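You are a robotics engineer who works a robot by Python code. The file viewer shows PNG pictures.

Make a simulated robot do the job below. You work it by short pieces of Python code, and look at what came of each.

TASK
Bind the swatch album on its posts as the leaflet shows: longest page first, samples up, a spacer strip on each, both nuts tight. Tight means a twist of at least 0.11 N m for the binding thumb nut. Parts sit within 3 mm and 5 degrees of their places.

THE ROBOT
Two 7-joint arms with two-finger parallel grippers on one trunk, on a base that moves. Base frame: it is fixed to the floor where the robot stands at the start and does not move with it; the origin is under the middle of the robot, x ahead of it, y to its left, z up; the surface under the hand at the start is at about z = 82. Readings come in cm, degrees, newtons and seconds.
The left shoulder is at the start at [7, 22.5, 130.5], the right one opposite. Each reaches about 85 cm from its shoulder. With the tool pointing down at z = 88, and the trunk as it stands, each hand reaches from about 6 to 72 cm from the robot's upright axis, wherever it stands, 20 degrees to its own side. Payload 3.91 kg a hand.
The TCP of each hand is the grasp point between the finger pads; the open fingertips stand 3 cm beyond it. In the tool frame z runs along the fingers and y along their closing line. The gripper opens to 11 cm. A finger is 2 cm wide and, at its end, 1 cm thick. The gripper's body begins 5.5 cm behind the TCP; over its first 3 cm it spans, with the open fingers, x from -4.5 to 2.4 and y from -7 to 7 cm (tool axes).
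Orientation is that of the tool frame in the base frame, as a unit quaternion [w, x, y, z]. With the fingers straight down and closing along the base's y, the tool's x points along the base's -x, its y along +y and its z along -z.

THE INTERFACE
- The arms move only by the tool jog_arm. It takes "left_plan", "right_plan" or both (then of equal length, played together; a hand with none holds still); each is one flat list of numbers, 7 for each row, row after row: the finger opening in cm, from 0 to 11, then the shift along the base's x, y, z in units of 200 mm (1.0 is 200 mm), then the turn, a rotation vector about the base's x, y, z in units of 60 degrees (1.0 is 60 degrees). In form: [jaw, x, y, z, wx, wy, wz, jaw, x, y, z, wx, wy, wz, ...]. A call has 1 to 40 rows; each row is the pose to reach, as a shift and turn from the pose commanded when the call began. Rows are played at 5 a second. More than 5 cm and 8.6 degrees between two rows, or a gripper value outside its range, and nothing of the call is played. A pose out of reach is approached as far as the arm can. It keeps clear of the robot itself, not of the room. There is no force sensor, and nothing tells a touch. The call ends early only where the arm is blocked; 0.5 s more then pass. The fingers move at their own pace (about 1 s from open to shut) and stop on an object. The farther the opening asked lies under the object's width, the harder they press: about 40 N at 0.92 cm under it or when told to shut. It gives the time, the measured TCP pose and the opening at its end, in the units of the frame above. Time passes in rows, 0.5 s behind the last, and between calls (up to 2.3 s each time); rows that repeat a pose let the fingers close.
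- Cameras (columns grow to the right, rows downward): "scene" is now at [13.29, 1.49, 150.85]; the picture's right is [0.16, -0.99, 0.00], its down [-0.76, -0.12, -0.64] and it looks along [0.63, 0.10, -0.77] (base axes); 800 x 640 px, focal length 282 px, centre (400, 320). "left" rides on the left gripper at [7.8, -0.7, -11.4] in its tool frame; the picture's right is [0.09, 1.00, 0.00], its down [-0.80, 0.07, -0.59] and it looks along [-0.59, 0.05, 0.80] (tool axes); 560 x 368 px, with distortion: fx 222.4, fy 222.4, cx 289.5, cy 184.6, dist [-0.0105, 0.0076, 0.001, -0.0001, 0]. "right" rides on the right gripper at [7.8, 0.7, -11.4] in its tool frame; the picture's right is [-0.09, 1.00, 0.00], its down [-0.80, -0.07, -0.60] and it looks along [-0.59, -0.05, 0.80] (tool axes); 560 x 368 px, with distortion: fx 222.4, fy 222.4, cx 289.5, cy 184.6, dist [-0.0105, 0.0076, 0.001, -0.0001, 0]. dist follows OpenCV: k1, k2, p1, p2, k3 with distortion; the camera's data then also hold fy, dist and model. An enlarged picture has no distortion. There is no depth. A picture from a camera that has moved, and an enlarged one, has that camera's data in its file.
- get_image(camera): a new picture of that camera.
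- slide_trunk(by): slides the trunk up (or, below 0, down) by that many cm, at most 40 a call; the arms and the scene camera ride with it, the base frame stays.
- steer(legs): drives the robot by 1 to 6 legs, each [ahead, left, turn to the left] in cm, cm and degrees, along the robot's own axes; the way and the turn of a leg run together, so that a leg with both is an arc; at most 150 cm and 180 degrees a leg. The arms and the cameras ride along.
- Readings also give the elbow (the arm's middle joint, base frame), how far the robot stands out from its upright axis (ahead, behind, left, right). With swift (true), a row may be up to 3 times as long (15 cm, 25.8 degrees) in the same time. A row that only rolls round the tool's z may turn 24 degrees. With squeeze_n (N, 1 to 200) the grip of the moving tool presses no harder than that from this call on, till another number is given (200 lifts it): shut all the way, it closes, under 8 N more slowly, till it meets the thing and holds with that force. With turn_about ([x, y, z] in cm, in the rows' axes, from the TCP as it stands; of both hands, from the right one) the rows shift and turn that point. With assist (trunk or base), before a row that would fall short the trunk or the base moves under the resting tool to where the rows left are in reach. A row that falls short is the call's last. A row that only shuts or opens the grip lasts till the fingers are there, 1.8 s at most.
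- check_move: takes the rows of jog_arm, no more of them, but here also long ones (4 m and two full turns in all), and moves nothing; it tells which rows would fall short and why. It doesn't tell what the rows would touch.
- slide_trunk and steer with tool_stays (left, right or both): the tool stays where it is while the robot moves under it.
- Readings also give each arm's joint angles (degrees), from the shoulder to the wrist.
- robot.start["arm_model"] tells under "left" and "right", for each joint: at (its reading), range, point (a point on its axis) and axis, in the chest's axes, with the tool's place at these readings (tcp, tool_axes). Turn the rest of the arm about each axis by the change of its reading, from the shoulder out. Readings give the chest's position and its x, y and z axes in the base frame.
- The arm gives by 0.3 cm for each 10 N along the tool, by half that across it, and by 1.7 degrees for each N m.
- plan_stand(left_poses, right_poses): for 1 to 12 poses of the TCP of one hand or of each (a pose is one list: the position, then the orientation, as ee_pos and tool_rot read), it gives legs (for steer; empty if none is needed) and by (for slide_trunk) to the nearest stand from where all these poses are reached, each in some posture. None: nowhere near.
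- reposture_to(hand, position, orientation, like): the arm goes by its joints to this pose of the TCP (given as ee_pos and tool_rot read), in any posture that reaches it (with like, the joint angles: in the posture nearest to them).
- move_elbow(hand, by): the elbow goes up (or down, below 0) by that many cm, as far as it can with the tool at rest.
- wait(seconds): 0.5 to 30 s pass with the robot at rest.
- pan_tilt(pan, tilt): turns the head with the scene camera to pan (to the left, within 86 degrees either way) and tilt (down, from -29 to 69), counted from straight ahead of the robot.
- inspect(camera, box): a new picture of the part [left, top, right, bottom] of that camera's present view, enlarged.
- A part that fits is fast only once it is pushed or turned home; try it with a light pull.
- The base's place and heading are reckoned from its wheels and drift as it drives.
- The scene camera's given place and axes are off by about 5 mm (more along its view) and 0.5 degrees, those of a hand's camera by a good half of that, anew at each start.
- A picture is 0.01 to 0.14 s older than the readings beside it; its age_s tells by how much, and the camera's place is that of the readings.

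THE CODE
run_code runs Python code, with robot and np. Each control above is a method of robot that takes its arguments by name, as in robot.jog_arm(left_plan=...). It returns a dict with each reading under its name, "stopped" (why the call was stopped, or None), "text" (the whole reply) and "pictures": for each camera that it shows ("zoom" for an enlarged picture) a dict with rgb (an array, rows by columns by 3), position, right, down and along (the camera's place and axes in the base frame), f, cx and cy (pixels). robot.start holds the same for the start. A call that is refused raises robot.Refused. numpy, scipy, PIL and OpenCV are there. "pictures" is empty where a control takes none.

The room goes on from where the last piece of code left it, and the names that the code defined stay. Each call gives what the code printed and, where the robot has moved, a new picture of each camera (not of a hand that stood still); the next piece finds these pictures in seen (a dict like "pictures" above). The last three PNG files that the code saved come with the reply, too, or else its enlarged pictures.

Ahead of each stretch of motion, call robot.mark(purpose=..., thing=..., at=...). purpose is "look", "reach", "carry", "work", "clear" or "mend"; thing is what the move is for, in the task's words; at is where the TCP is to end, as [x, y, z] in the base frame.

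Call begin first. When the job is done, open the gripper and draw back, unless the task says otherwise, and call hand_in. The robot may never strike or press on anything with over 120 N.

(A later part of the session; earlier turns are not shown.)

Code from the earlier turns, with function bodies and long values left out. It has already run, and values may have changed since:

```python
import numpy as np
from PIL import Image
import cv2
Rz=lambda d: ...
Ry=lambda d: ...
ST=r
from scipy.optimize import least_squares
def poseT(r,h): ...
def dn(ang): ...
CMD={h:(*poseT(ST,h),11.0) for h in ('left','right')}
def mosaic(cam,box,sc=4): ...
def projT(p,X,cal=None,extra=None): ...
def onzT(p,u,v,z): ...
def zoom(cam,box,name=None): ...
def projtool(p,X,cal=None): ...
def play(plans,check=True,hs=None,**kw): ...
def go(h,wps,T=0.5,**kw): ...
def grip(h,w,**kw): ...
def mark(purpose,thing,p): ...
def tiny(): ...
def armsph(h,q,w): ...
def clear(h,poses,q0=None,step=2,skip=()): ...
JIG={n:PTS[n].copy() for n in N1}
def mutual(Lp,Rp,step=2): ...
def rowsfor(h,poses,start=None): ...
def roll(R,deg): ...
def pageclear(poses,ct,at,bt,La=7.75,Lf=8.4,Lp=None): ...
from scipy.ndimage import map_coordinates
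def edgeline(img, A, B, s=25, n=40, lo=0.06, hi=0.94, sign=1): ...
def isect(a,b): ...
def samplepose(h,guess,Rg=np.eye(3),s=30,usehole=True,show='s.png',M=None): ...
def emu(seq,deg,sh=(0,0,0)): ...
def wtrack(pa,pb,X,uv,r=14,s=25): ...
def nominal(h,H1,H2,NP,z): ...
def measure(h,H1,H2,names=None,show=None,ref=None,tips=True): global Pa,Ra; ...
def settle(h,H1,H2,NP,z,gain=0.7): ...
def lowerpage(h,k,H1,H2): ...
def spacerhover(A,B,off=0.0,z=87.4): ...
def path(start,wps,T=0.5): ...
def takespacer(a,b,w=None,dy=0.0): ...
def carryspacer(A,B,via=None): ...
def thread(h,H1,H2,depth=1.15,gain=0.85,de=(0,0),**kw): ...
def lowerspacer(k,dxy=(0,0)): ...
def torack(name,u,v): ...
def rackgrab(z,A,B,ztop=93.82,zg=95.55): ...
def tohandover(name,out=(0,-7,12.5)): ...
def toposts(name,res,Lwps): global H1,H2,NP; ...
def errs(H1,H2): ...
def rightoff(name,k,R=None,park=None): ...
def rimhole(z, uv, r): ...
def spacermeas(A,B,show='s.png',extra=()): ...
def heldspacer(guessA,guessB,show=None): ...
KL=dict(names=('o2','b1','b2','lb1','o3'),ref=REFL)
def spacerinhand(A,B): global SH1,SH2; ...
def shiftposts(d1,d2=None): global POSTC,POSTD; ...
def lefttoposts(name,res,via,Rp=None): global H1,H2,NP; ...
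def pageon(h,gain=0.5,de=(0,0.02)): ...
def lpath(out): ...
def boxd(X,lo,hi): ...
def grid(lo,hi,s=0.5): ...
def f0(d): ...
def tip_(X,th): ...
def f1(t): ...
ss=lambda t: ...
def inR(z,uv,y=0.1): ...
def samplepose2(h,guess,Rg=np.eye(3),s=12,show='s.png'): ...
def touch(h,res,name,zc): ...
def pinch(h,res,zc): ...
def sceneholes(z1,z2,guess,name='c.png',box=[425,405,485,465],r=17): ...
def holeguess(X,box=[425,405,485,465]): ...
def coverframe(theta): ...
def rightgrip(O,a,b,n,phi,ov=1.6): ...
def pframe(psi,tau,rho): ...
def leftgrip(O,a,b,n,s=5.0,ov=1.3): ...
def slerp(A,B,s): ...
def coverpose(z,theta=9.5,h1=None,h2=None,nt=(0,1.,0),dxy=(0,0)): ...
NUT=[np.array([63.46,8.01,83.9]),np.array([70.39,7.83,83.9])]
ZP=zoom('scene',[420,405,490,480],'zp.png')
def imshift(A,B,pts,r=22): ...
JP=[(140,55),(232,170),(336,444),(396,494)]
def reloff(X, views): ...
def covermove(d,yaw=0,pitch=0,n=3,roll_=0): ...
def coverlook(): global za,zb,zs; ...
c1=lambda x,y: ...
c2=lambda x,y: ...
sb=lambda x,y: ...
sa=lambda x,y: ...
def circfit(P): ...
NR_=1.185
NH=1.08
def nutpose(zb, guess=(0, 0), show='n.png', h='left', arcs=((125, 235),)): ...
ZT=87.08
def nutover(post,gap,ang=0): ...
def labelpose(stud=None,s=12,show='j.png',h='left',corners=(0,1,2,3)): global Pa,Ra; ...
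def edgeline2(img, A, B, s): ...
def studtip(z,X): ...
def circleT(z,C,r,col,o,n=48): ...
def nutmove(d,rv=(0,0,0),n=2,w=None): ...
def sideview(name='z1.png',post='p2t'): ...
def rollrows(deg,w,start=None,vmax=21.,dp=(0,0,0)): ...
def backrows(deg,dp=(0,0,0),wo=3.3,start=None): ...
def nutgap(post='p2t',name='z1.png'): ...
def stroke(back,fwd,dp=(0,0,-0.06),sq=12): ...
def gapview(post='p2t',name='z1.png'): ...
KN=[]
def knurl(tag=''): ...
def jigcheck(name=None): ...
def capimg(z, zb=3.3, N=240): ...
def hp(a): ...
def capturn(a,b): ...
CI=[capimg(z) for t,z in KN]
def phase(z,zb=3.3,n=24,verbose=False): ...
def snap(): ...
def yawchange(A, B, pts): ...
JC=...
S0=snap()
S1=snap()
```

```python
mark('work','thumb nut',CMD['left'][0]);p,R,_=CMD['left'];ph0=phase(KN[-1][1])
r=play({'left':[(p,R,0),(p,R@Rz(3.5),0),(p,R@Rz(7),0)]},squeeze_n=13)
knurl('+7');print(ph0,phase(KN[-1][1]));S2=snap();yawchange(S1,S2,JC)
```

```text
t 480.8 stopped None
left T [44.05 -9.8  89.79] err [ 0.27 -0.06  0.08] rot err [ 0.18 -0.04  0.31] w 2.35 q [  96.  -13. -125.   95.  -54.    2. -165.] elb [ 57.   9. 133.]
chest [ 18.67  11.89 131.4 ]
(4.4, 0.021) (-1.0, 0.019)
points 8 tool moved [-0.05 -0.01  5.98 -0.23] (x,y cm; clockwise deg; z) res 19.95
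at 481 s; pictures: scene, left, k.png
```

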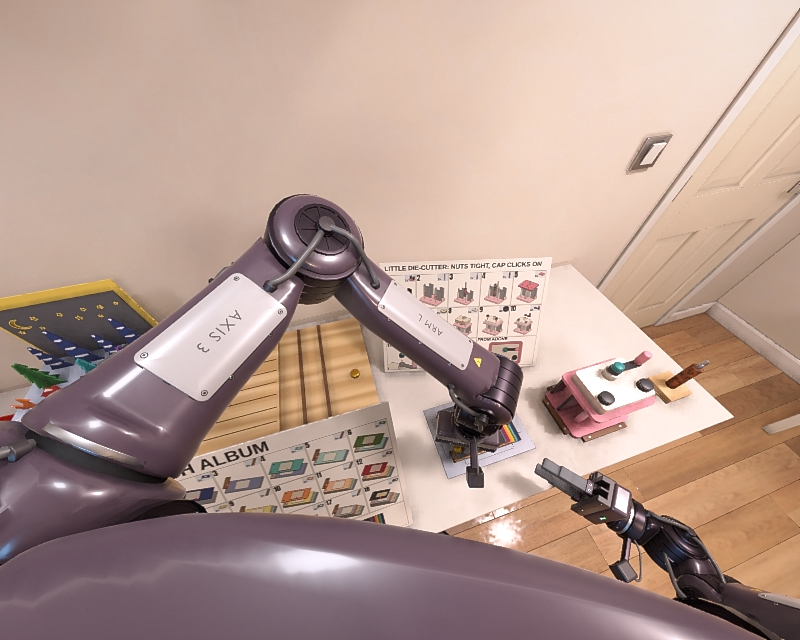

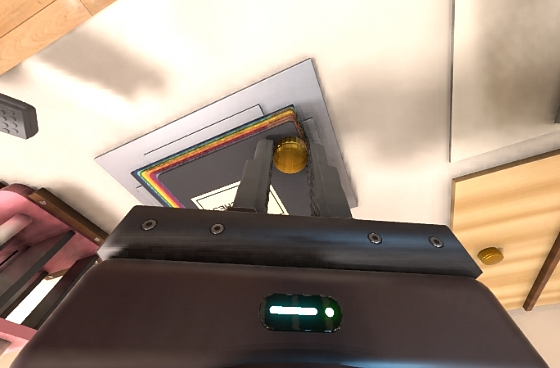

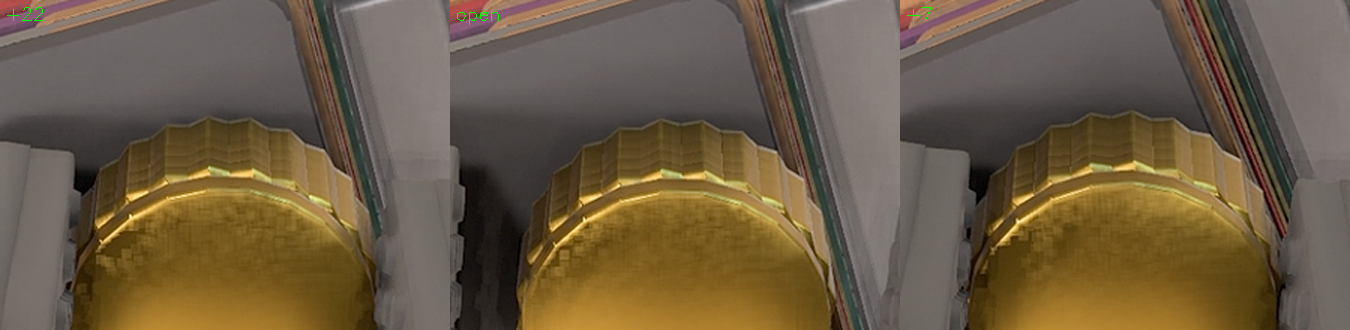

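```python
mark('clear','thumb nut',CMD['left'][0]+[0,0,5]);grip('left',3.6);S3=snap();yawchange(S2,S3,JC);knurl('open');print(phase(KN[-1][1]))
pc,Rc,_=CMD['left'];ang0=np.degrees(np.arctan2(Rc[1,0],Rc[0,0]));print(ang0)
nh=np.r_[NUT[1][:2],88.4]-[0.1,0,0];nR=dn(-80)
Lp=path(CMD['left'],[(pc+[0,0,4.0],dn(-190),3.6,9,36),([57,-9,97],dn(-145),3.6,16,38),([68,3,96],dn(-100),3.6,16,38),(nh+[0,0,3.5],nR,3.6,12,38),(nh,nR,3.6,6)])
clear('left',Lp,step=1,skip=('posts',));mutual(Lp,[CMD['right']])
print(robot.check_move(left_plan=rowsfor('left',Lp))['text'])
```

```text
t 482.3 stopped None
left T [43.97 -9.81 89.95] err [ 0.19 -0.07  0.24] rot err [-0.11  0.17 -0.03] w 3.57 q [  96.  -12. -125.   95.  -53.    2. -166.] elb [ 57.   9. 133.]
chest [ 18.65  11.85 131.4 ]
points 9 tool moved [ 0.02 -0.12  0.45 -0.12] (x,y cm; clockwise deg; z) res 11.88
(-1.6, 0.018)
150.99907490195685
left 23 rows; ikerr 0.0 joint margin (7, 7) {'leaf2': (4.6, 'camera', 22)} q end [  87.   35. -119.   88.  -59.   -1.  -90.]
arm to arm (12.2, 'body', 'finger', 0)
every row is in reach
at 482 s; pictures: scene, left, k.png
```

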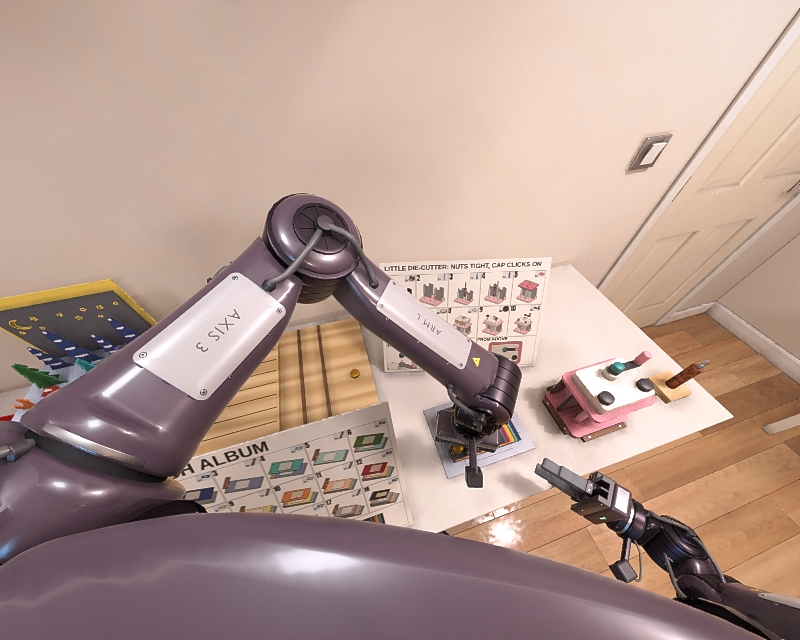

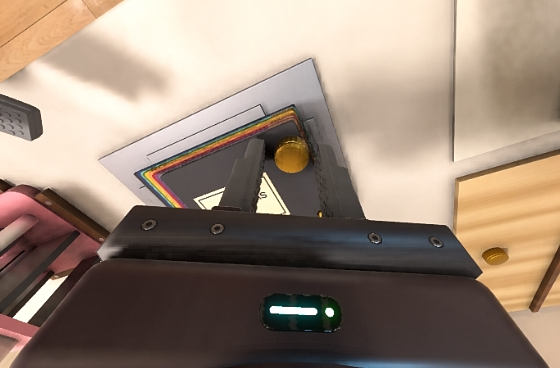

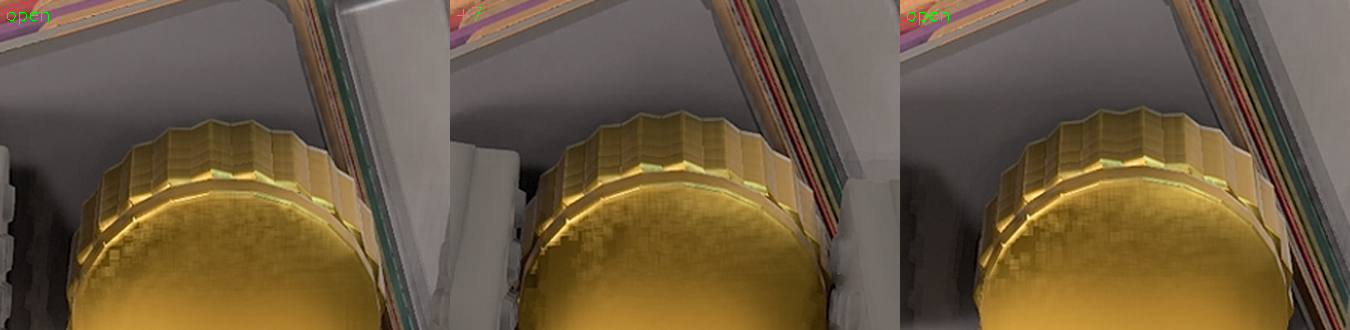

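```python
mark('reach','thumb nut',nh-[0,0,2.5]);r=play({'left':Lp})
c=nutpose(5.66);zs=zoom('scene',[420,405,490,480],'zs.png');z1=zoom('right',[240,30,300,100],'z1.png')
```

```text
t 487.3 stopped None
left T [70.42  7.58 88.51] err [ 0.13 -0.25  0.11] rot err [ 0.33 -0.16  0.06] w 3.57 q [  87.   35. -117.   88.  -61.   -2.  -90.] elb [ 64.  32. 129.]
chest [ 18.99  12.09 131.41]
nut at [-0.06 -0.11] fit 0.003
at 487 s; pictures: scene, left, n.png, zs.png, z1.png
```

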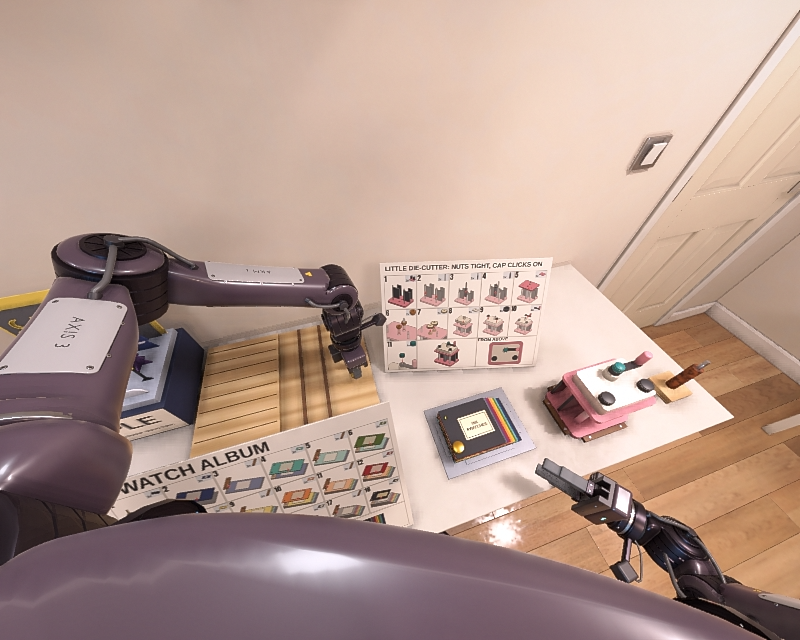

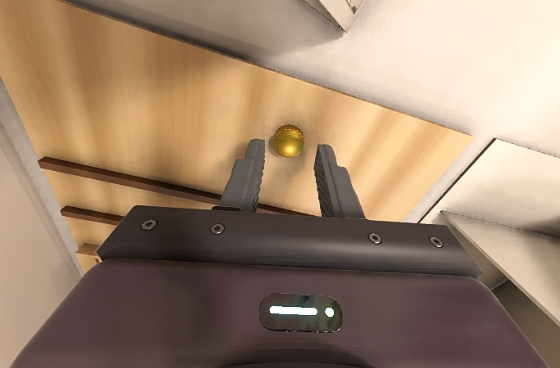

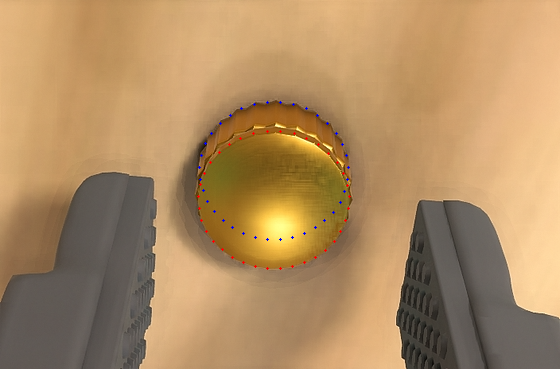

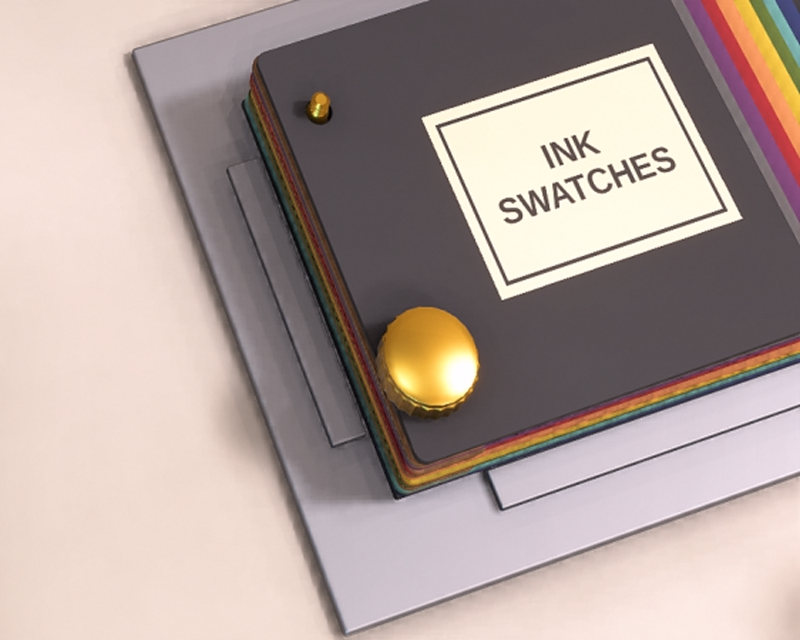

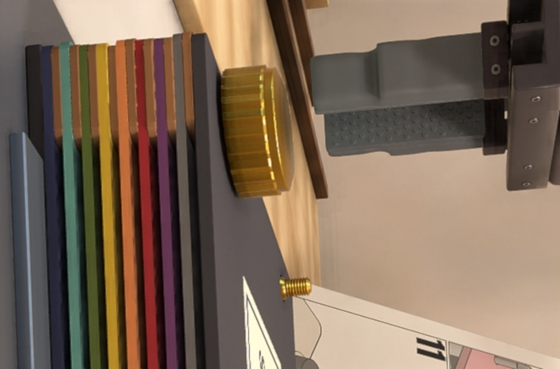

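```python
sh=imshift(ZP,zs,JP[:3]+[(345,610)]);print(sh.round(2))
tp=imshift(ZP,zs,[(319,98)],r=9);print(tp)
d=tp[0,:2]-(sh[1,:2]*0.6+sh[0,:2]*0.4);dT=onzT(zs,319+d[0],97+d[1],ZT)-onzT(zs,319,97,ZT);print('far stud moved',dT)
pc,Rc,w0=CMD['left'];g=pc+Rc@np.array([-0.03,-0.08,2.44]);mark('reach','thumb nut',g)
go('left',[(g,None,None,4.5)],T=0.4);c=nutpose(3.2)
Image.fromarray(np.hstack([cv2.resize(np.asarray(z_['rgb'])[75:130,292:347],None,fx=8,fy=8,interpolation=cv2.INTER_CUBIC) for z_ in (ZP,zs)])).save('c.png')
```

```text
[[-1.    0.23  0.77]
 [-1.25  0.34  0.91]
 [-1.89 -1.3   0.94]
 [-1.97 -2.1   0.98]]
[[  5.65 -11.83   0.78]]
far stud moved [ 0.25 -0.31  0.  ]
t 488.6 stopped None
left T [70.32  7.65 85.86] err [-0.04 -0.23 -0.1 ] rot err [ 0.33 -0.16  0.06] w 3.57 q [  84.   33. -118.   85.  -58.   -3.  -91.] elb [ 64.  31. 128.]
chest [ 18.97  12.08 131.41]
nut at [-0.1  -0.15] fit 0.003
at 489 s; pictures: scene, left, n.png, c.png
```

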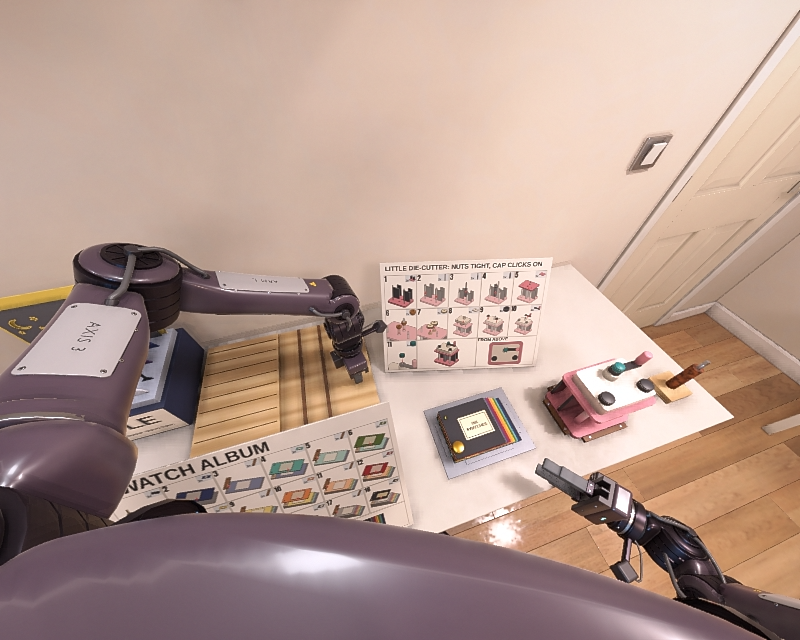

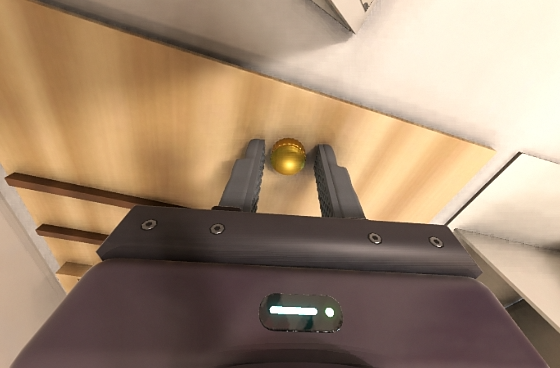

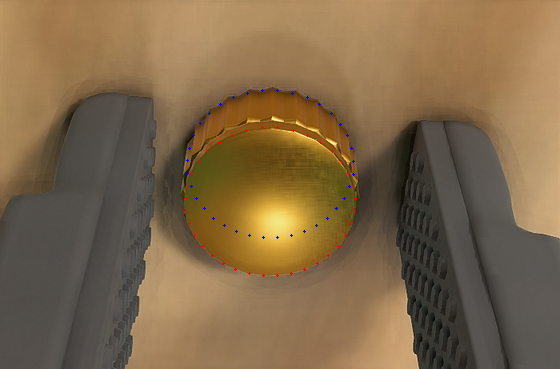

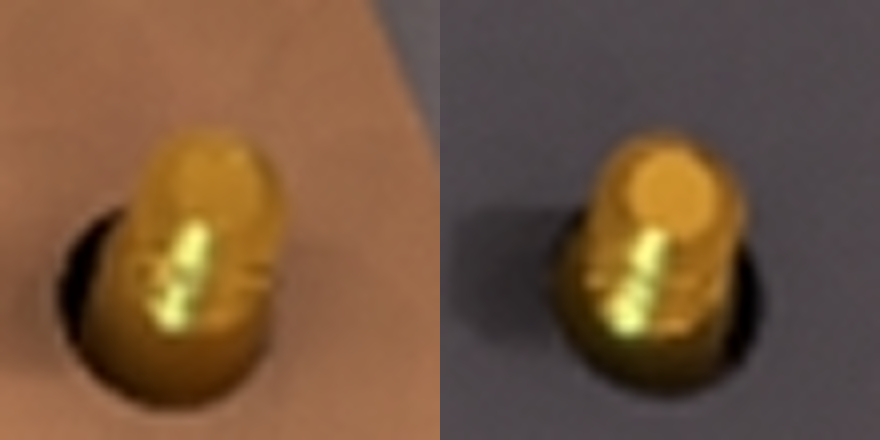

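```python
shiftposts((-0.027,-0.072),(0,0))
grip('left',0,squeeze_n=14);c=nutpose(3.13,arcs=((140,220),))
NB=np.r_[c,3.13];pg,Rg=nutover('p1t',0.6);Rg=Ry(-0.3)@Rg;pc=CMD['left'][0];mark('carry','thumb nut',pg-[0,0,1.0])
Lp=path(CMD['left'],[(pc+[0,0,3.5],None,0,8),([64,1,96],dn(-50),0,16,36),([54,-8.5,95.5],dn(-8),0,16,36),(pg+[0,0,2.0],Rg,0,11),(pg,Rg,0,3.5)])
clear('left',Lp,step=1,skip=('posts',));mutual(Lp,[CMD['right']])
if 2.2<ST['left_width']<2.5:
    r=play({'left':Lp});c=nutpose(3.13,arcs=((140,220),),show=None);NB=np.r_[c,3.13]
    measure('left',NB,NB,show='j.png',tips=False,**KL);z1=sideview(post='p1t')
```

```text
t 490.0 stopped None
left T [70.35  7.66 85.9 ] err [-0.01 -0.21 -0.06] rot err [ 0.4   0.09 -0.03] w 2.35 q [  84.   33. -118.   85.  -58.   -3.  -91.] elb [ 64.  31. 128.]
chest [ 18.98  12.08 131.41]
nut at [-0.13 -0.01] fit 0.004
left 20 rows; ikerr 0.0 joint margin (5, 5) {'leaf2': (3.5, 'camera', 0)} q end [  77.    4. -102.   86.  -76.  -13.   19.]
arm to arm (18.2, 'body', 'finger', 19)
t 494.3 stopped None
left T [51.24 -9.74 90.77] err [ 0.2  -0.05 -0.07] rot err [ 0.11  0.18 -0.03] w 2.35 q [  84.    2. -110.   89.  -70.   -6.   23.] elb [ 61.  16. 127.]
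chest [ 18.76  11.9  131.09]
nut at [-0.13 -0.01] fit 0.004
tool by jig [51.27 -9.65 90.71] minus cmd [ 0.23  0.05 -0.13] [ 0.3   0.23 -0.07] res 0.8
['b1', 'b2', 'lb1'] holes minus posts [0.14 0.11 0.49] [ 7.1  -0.06  0.5 ]
at 494 s; pictures: scene, left, n.png, j.png, z1.png
```

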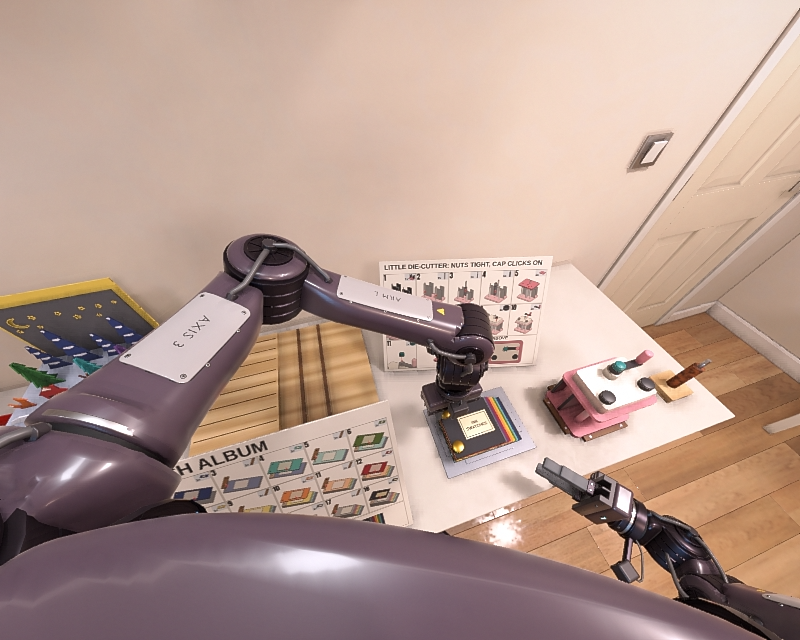

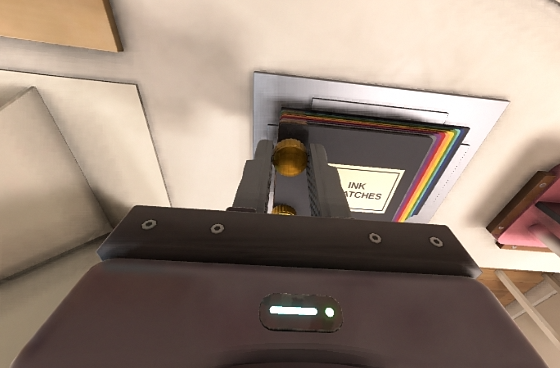

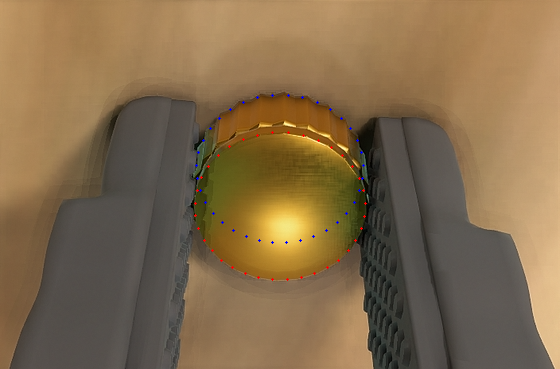

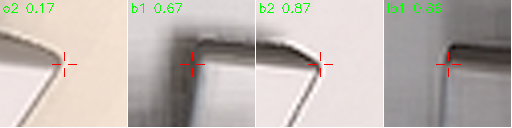

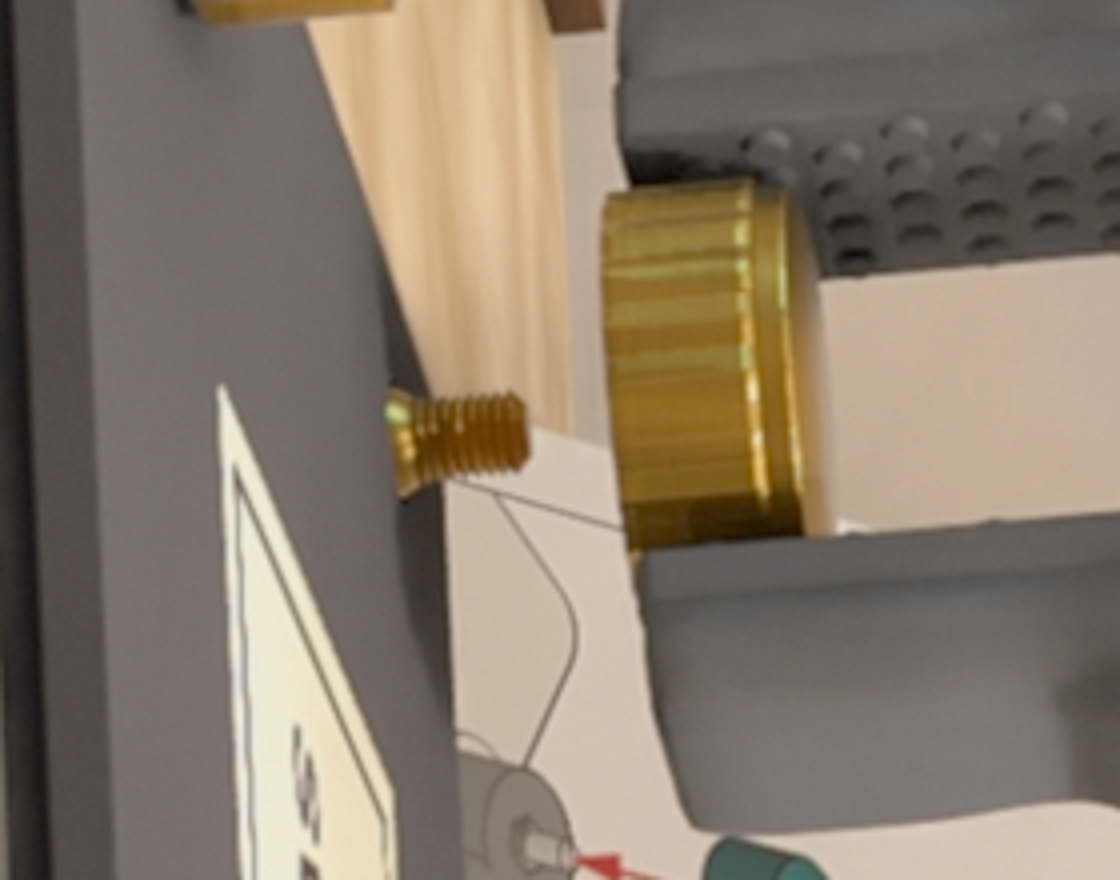

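```python
T0_=projT(z1,JIG['p1t'])[0];J=np.array([projT(z1,JIG['p1t']+e)[0]-T0_ for e in np.eye(3)])*4;print(J.round(1))
per=np.hypot(J[0,1],J[1,1]);print('px/cm',per,'direction',-J[:2,1]/per)
cx=630;axis=432+J[2,1]/J[2,0]*(cx-526);print('offset along it',(axis-(195+1.225*per))/per)
zs2=zoom('scene',[420,405,490,480]);print(imshift(zs,zs2,JP[:3]).round(2))
Image.fromarray(cv2.resize(np.asarray(zs2['rgb'])[10:170,240:400],None,fx=5,fy=5,interpolation=cv2.INTER_CUBIC)).save('c.png')
```

```text
[[  23.4   74.7]
 [  -7.7 -161.1]
 [ 162.1  -14.5]]
px/cm 177.60321457982747 direction [-0.42  0.91]
offset along it 0.05695860491791476
[[-3.49 -6.04  0.81]
 [-2.99 -6.11  0.89]
 [-2.51 -5.26  0.92]]
at 494 s; pictures: c.png
```

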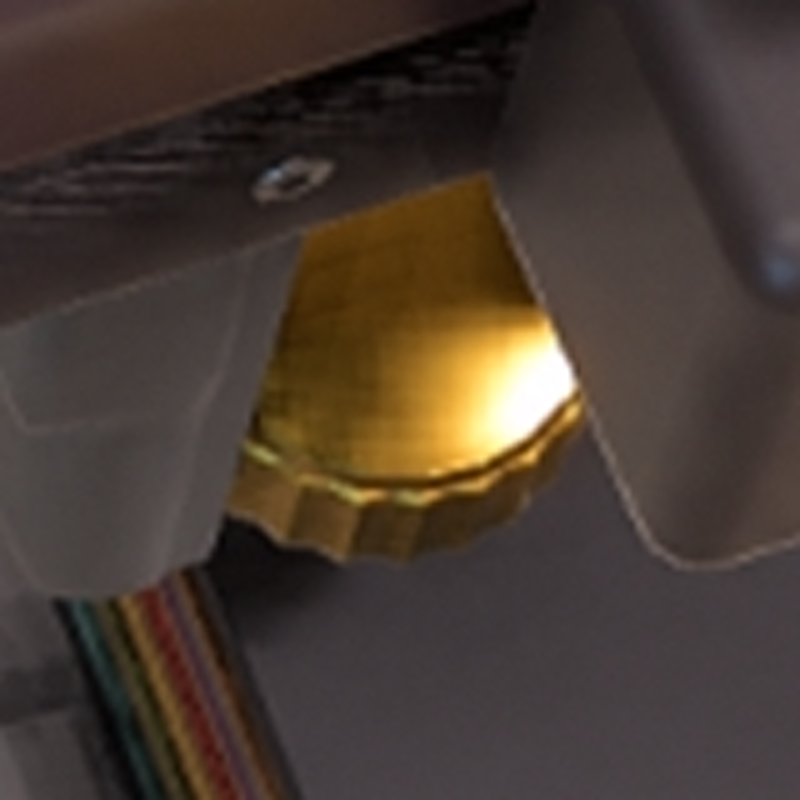

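```python
cr=[(228,512),(283,545),(343,562),(405,562),(465,546),(520,515)]
tipT=onzT(zs2,321.1-3.3,97.45-6.2,ZT)
for gap in (0.5,0.65):
    Pp=np.array([onzT(zs2,240+x/5-.5,10+y/5-.5,ZT+gap)[:2] for x,y in cr]);s=least_squares(lambda c:np.linalg.norm(Pp-c,axis=1)-1.225,tipT[:2]);print(gap,s.x-tipT[:2],s.fun.round(2))
tiny()
```

```text
0.5 [0.26 0.15] [-0.    0.    0.   -0.01 -0.01  0.01]
0.65 [0.21 0.19] [-0.    0.    0.   -0.   -0.01  0.01]
at 494 s; pictures: t.png
```

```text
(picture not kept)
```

```python
nutmove([-0.14,-0.11,-0.42])
measure('left',NB,NB,show=None,tips=False,**KL);z1=sideview(post='p1t')
zs3=zoom('scene',[420,405,490,480]);sh3=imshift(zs,zs3,JP[:3]);print(sh3.round(2))
Image.fromarray(cv2.resize(np.asarray(zs3['rgb'])[10:170,240:400],None,fx=5,fy=5,interpolation=cv2.INTER_CUBIC)).save('c.png')
```

```text
t 495.2 stopped None
left T [50.96 -9.86 90.39] err [ 0.07 -0.05 -0.03] rot err [ 0.11  0.18 -0.03] w 2.35 q [  83.    2. -110.   88.  -70.   -6.   23.] elb [ 61.  15. 127.]
chest [ 18.75  11.89 131.09]
tool by jig [51.06 -9.79 90.36] minus cmd [ 0.17  0.01 -0.06] [ 0.32  0.22 -0.14] res 0.7
['b1', 'b2', 'lb1'] holes minus posts [-0.06 -0.03  0.15] [ 6.89 -0.2   0.15]
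[[-3.03 -6.04  0.92]
 [-3.03 -6.59  0.92]
 [-2.18 -5.16  0.95]]
at 495 s; pictures: scene, left, z1.png, c.png
```

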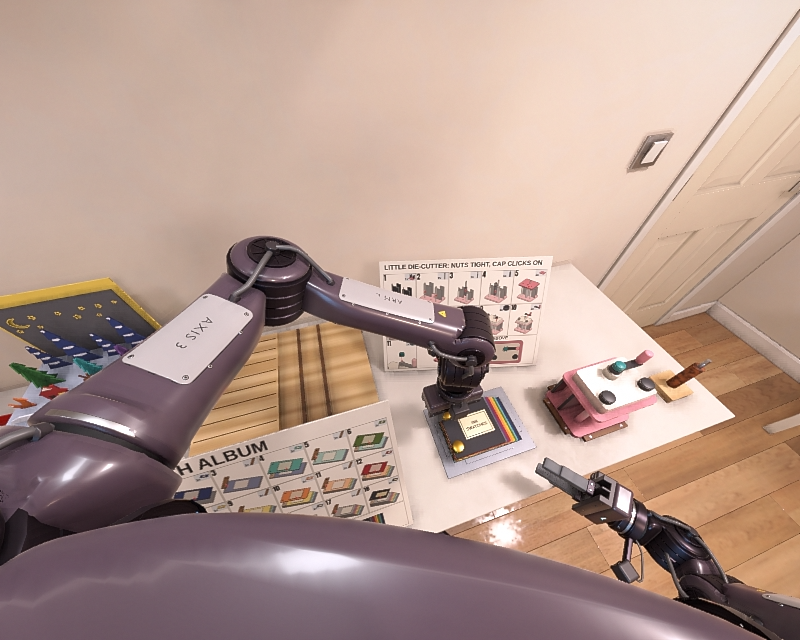

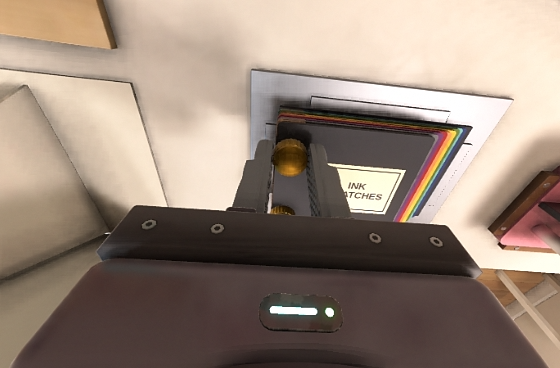

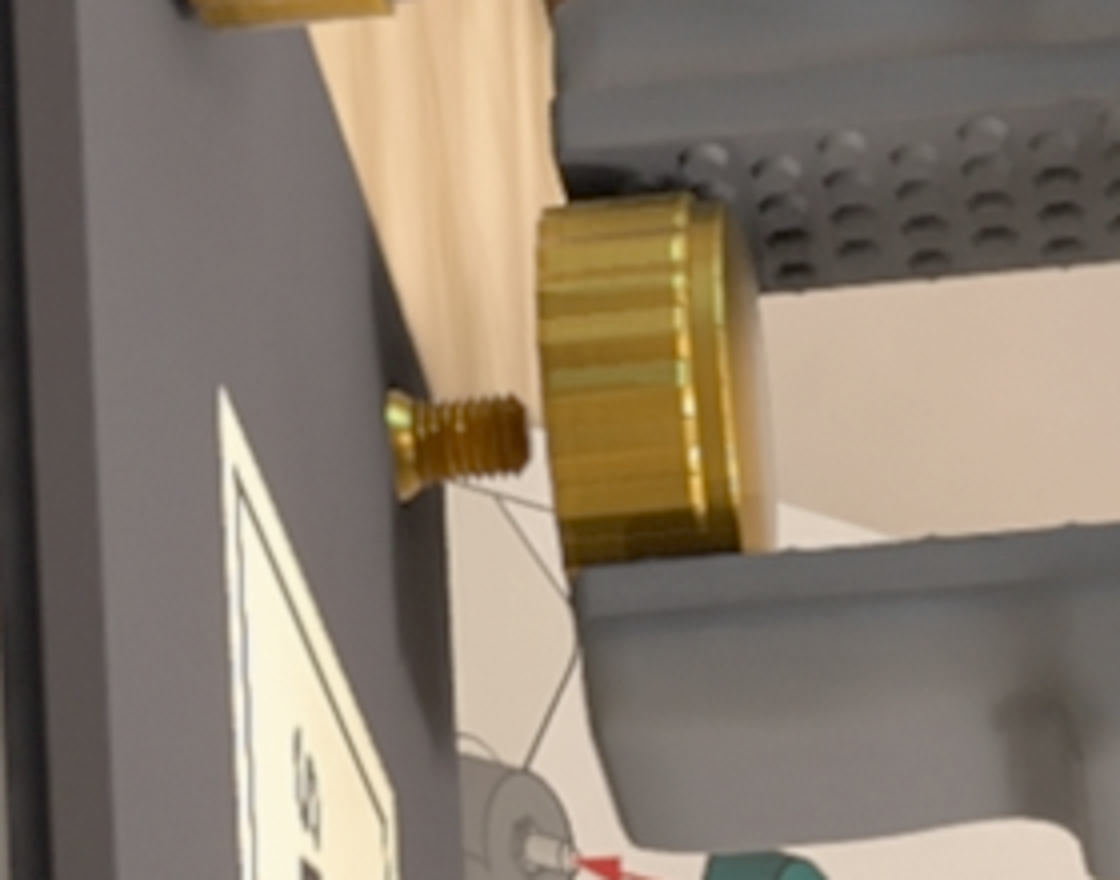

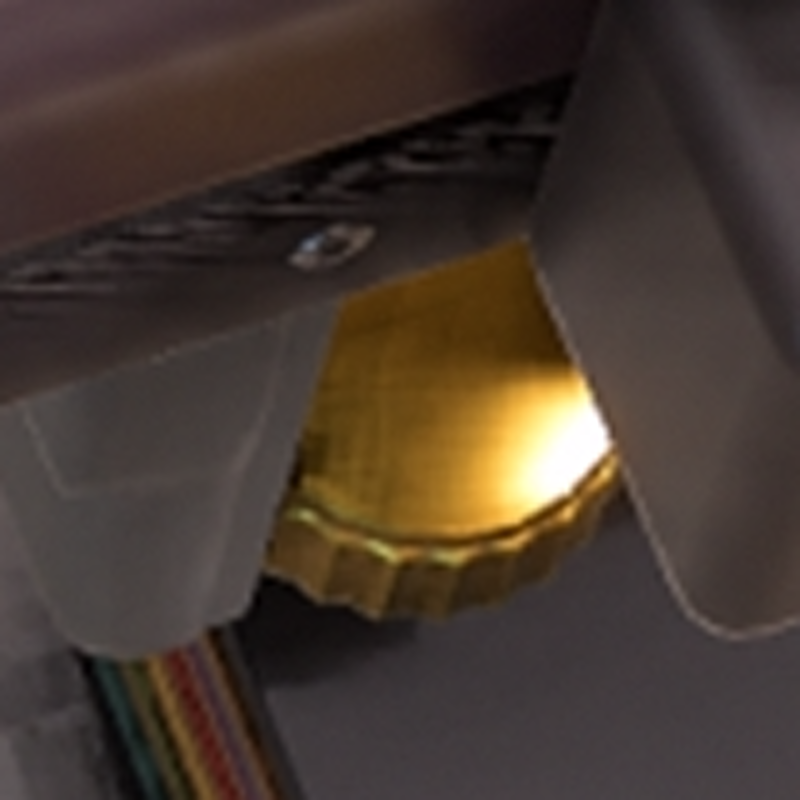

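```python
mark('work','thumb nut',CMD['left'][0]-[0,0,0.8])
nutmove([0.01,0.0,-0.8],n=4)
measure('left',NB,NB,show=None,tips=False,**KL);z1=sideview(post='p1t');c=nutpose(3.13,arcs=((140,220),),show=None)
```

```text
t 496.5 stopped None
left T [50.93 -9.84 89.91] err [ 0.02 -0.04  0.29] rot err [0.11 0.18 0.08] w 2.35 q [  83.    1. -110.   87.  -69.   -6.   23.] elb [ 61.  15. 127.]
chest [ 18.7   12.03 131.12]
tool by jig [51.04 -9.76 89.79] minus cmd [0.14 0.04 0.17] [ 0.4   0.22 -0.07] res 0.9
['b1', 'b2', 'lb1'] holes minus posts [-0.08  0.   -0.43] [ 6.88 -0.17 -0.42]
nut at [-0.13 -0.01] fit 0.004
at 497 s; pictures: scene, left, z1.png
```

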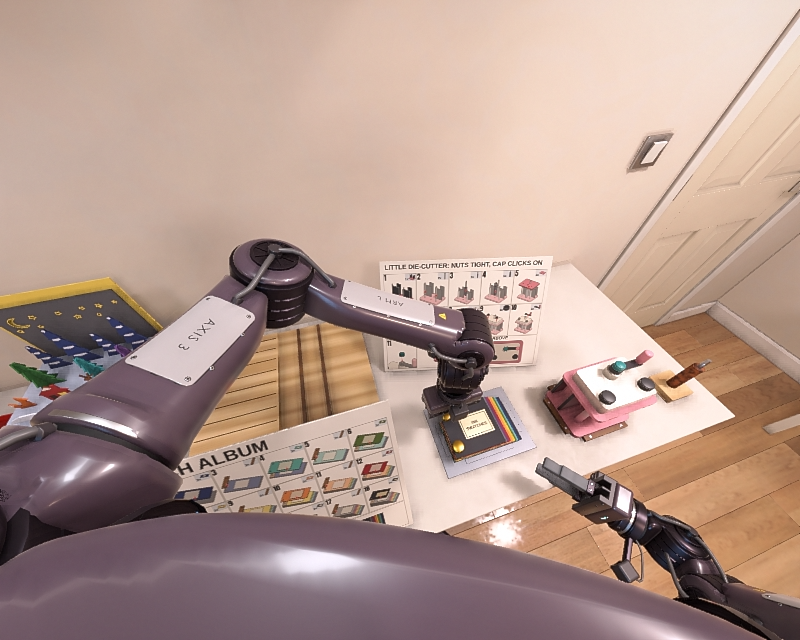

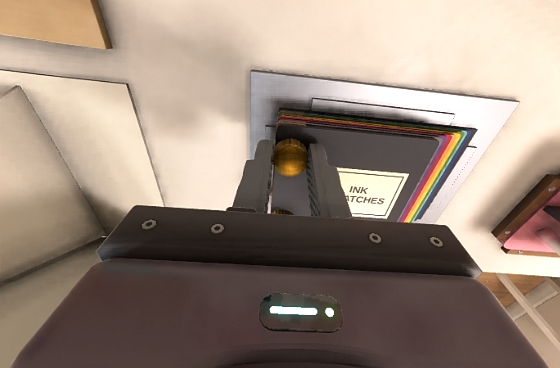

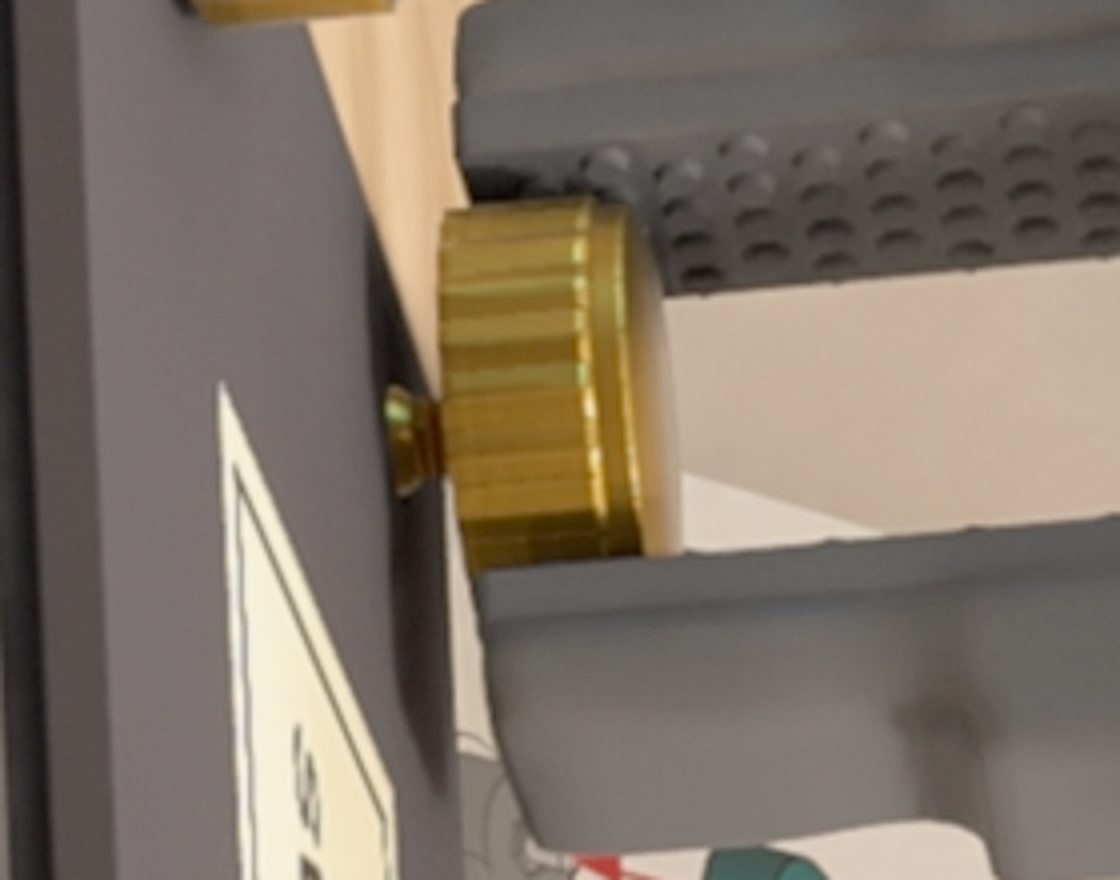

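```python
p,R,_=CMD['left'];e=np.array([-0.11,0,0]);O=p+R@e;n=21;v=np.ones(n);v[0]=v[-1]=0.5;s=np.cumsum(v)/v.sum()*166
rows=[(O-(R@Rz(a))@e,R@Rz(a),0) for a in s];clear('left',rows,step=1,skip=('posts',))
r=play({'left':rows});c=nutpose(3.1,arcs=((140,220),),show=None);z1=sideview(post='p1t')
```

```text
left 21 rows; ikerr 0.0 joint margin (9, 2) {} q end [ 106.  -14. -138.   92.  -37.   13. -123.]
t 501.2 stopped None
left T [50.86 -9.9  89.86] err [ 0.17 -0.07  0.24] rot err [-0.07 -0.51  0.19] w 2.34 q [  98.   -7. -128.   91.  -52.    6. -131.] elb [ 59.  12. 134.]
chest [ 18.8   11.89 131.11]
nut at [-0.15 -0.01] fit 0.003
at 501 s; pictures: scene, left, z1.png
```

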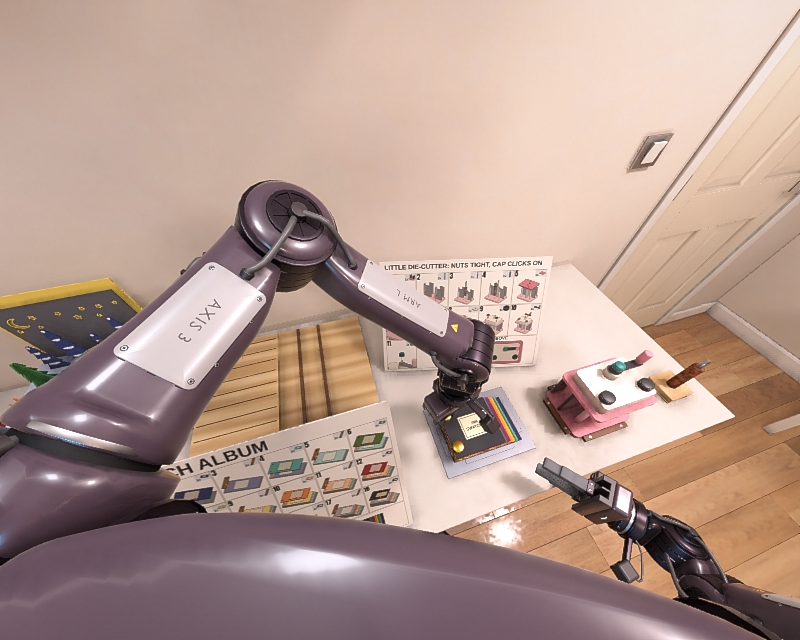

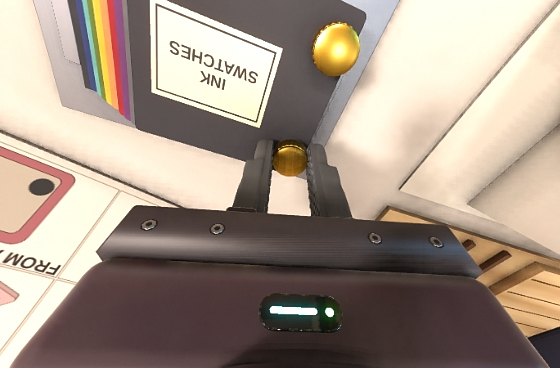

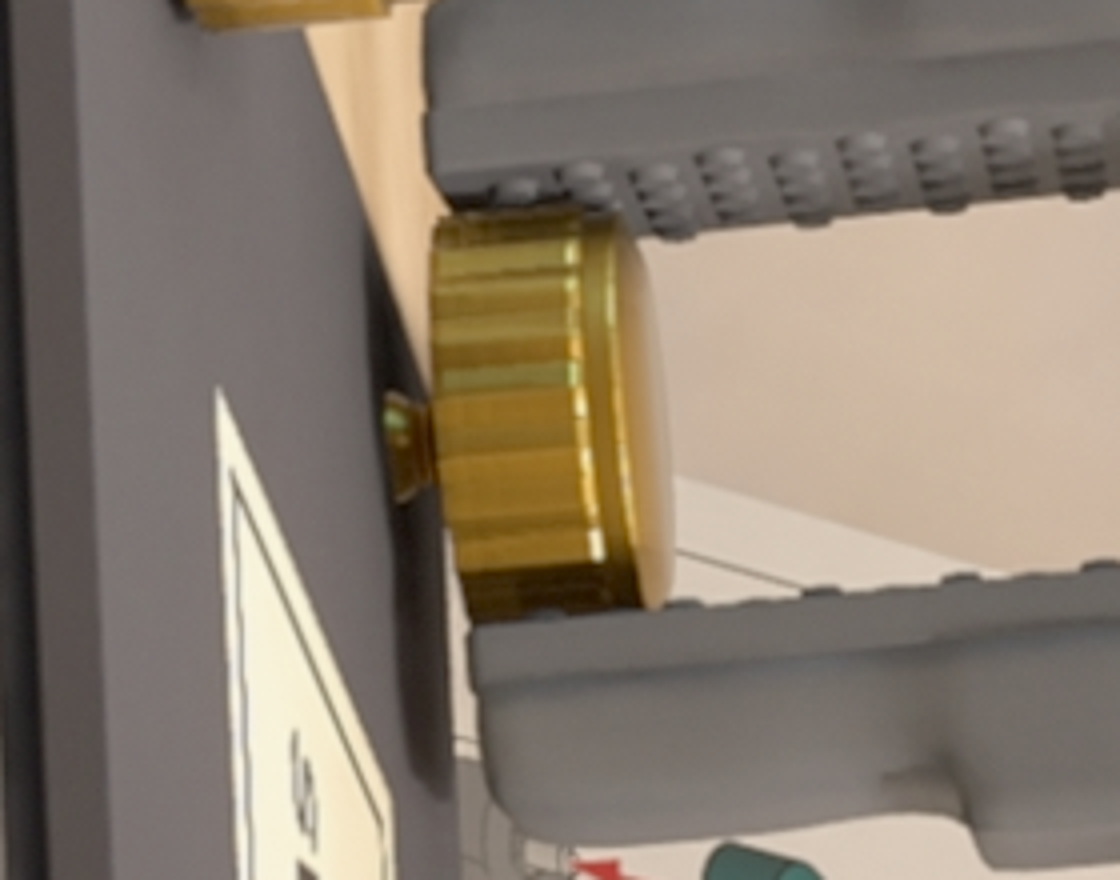

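```python
p,R,_=CMD['left'];dp=O-p+[-0.03,-0.03,0.42]
Lp=backrows(286,dp);clear('left',Lp,step=1,skip=('posts',))
mark('work','thumb nut',Lp[-1][0]);r=play({'left':Lp})
c=nutpose(3.33);z1=sideview(post='p1t')
```

```text
left 16 rows; ikerr 0.0 joint margin (0, 5) {'leaf1': (3.2, 'camera', 14)} q end [ 67.   5. -91.  83. -84. -22. 134.]
t 505.4 stopped None
left T [50.9  -9.85 90.  ] err [ 0.14 -0.02 -0.04] rot err [0.28 0.11 0.35] w 3.26 q [  79.    2. -106.   86.  -74.  -10.  141.] elb [ 61.  16. 125.]
chest [ 18.89  12.06 131.18]
nut at [-0.05 -0.05] fit 0.003
at 505 s; pictures: scene, left, n.png, z1.png
```

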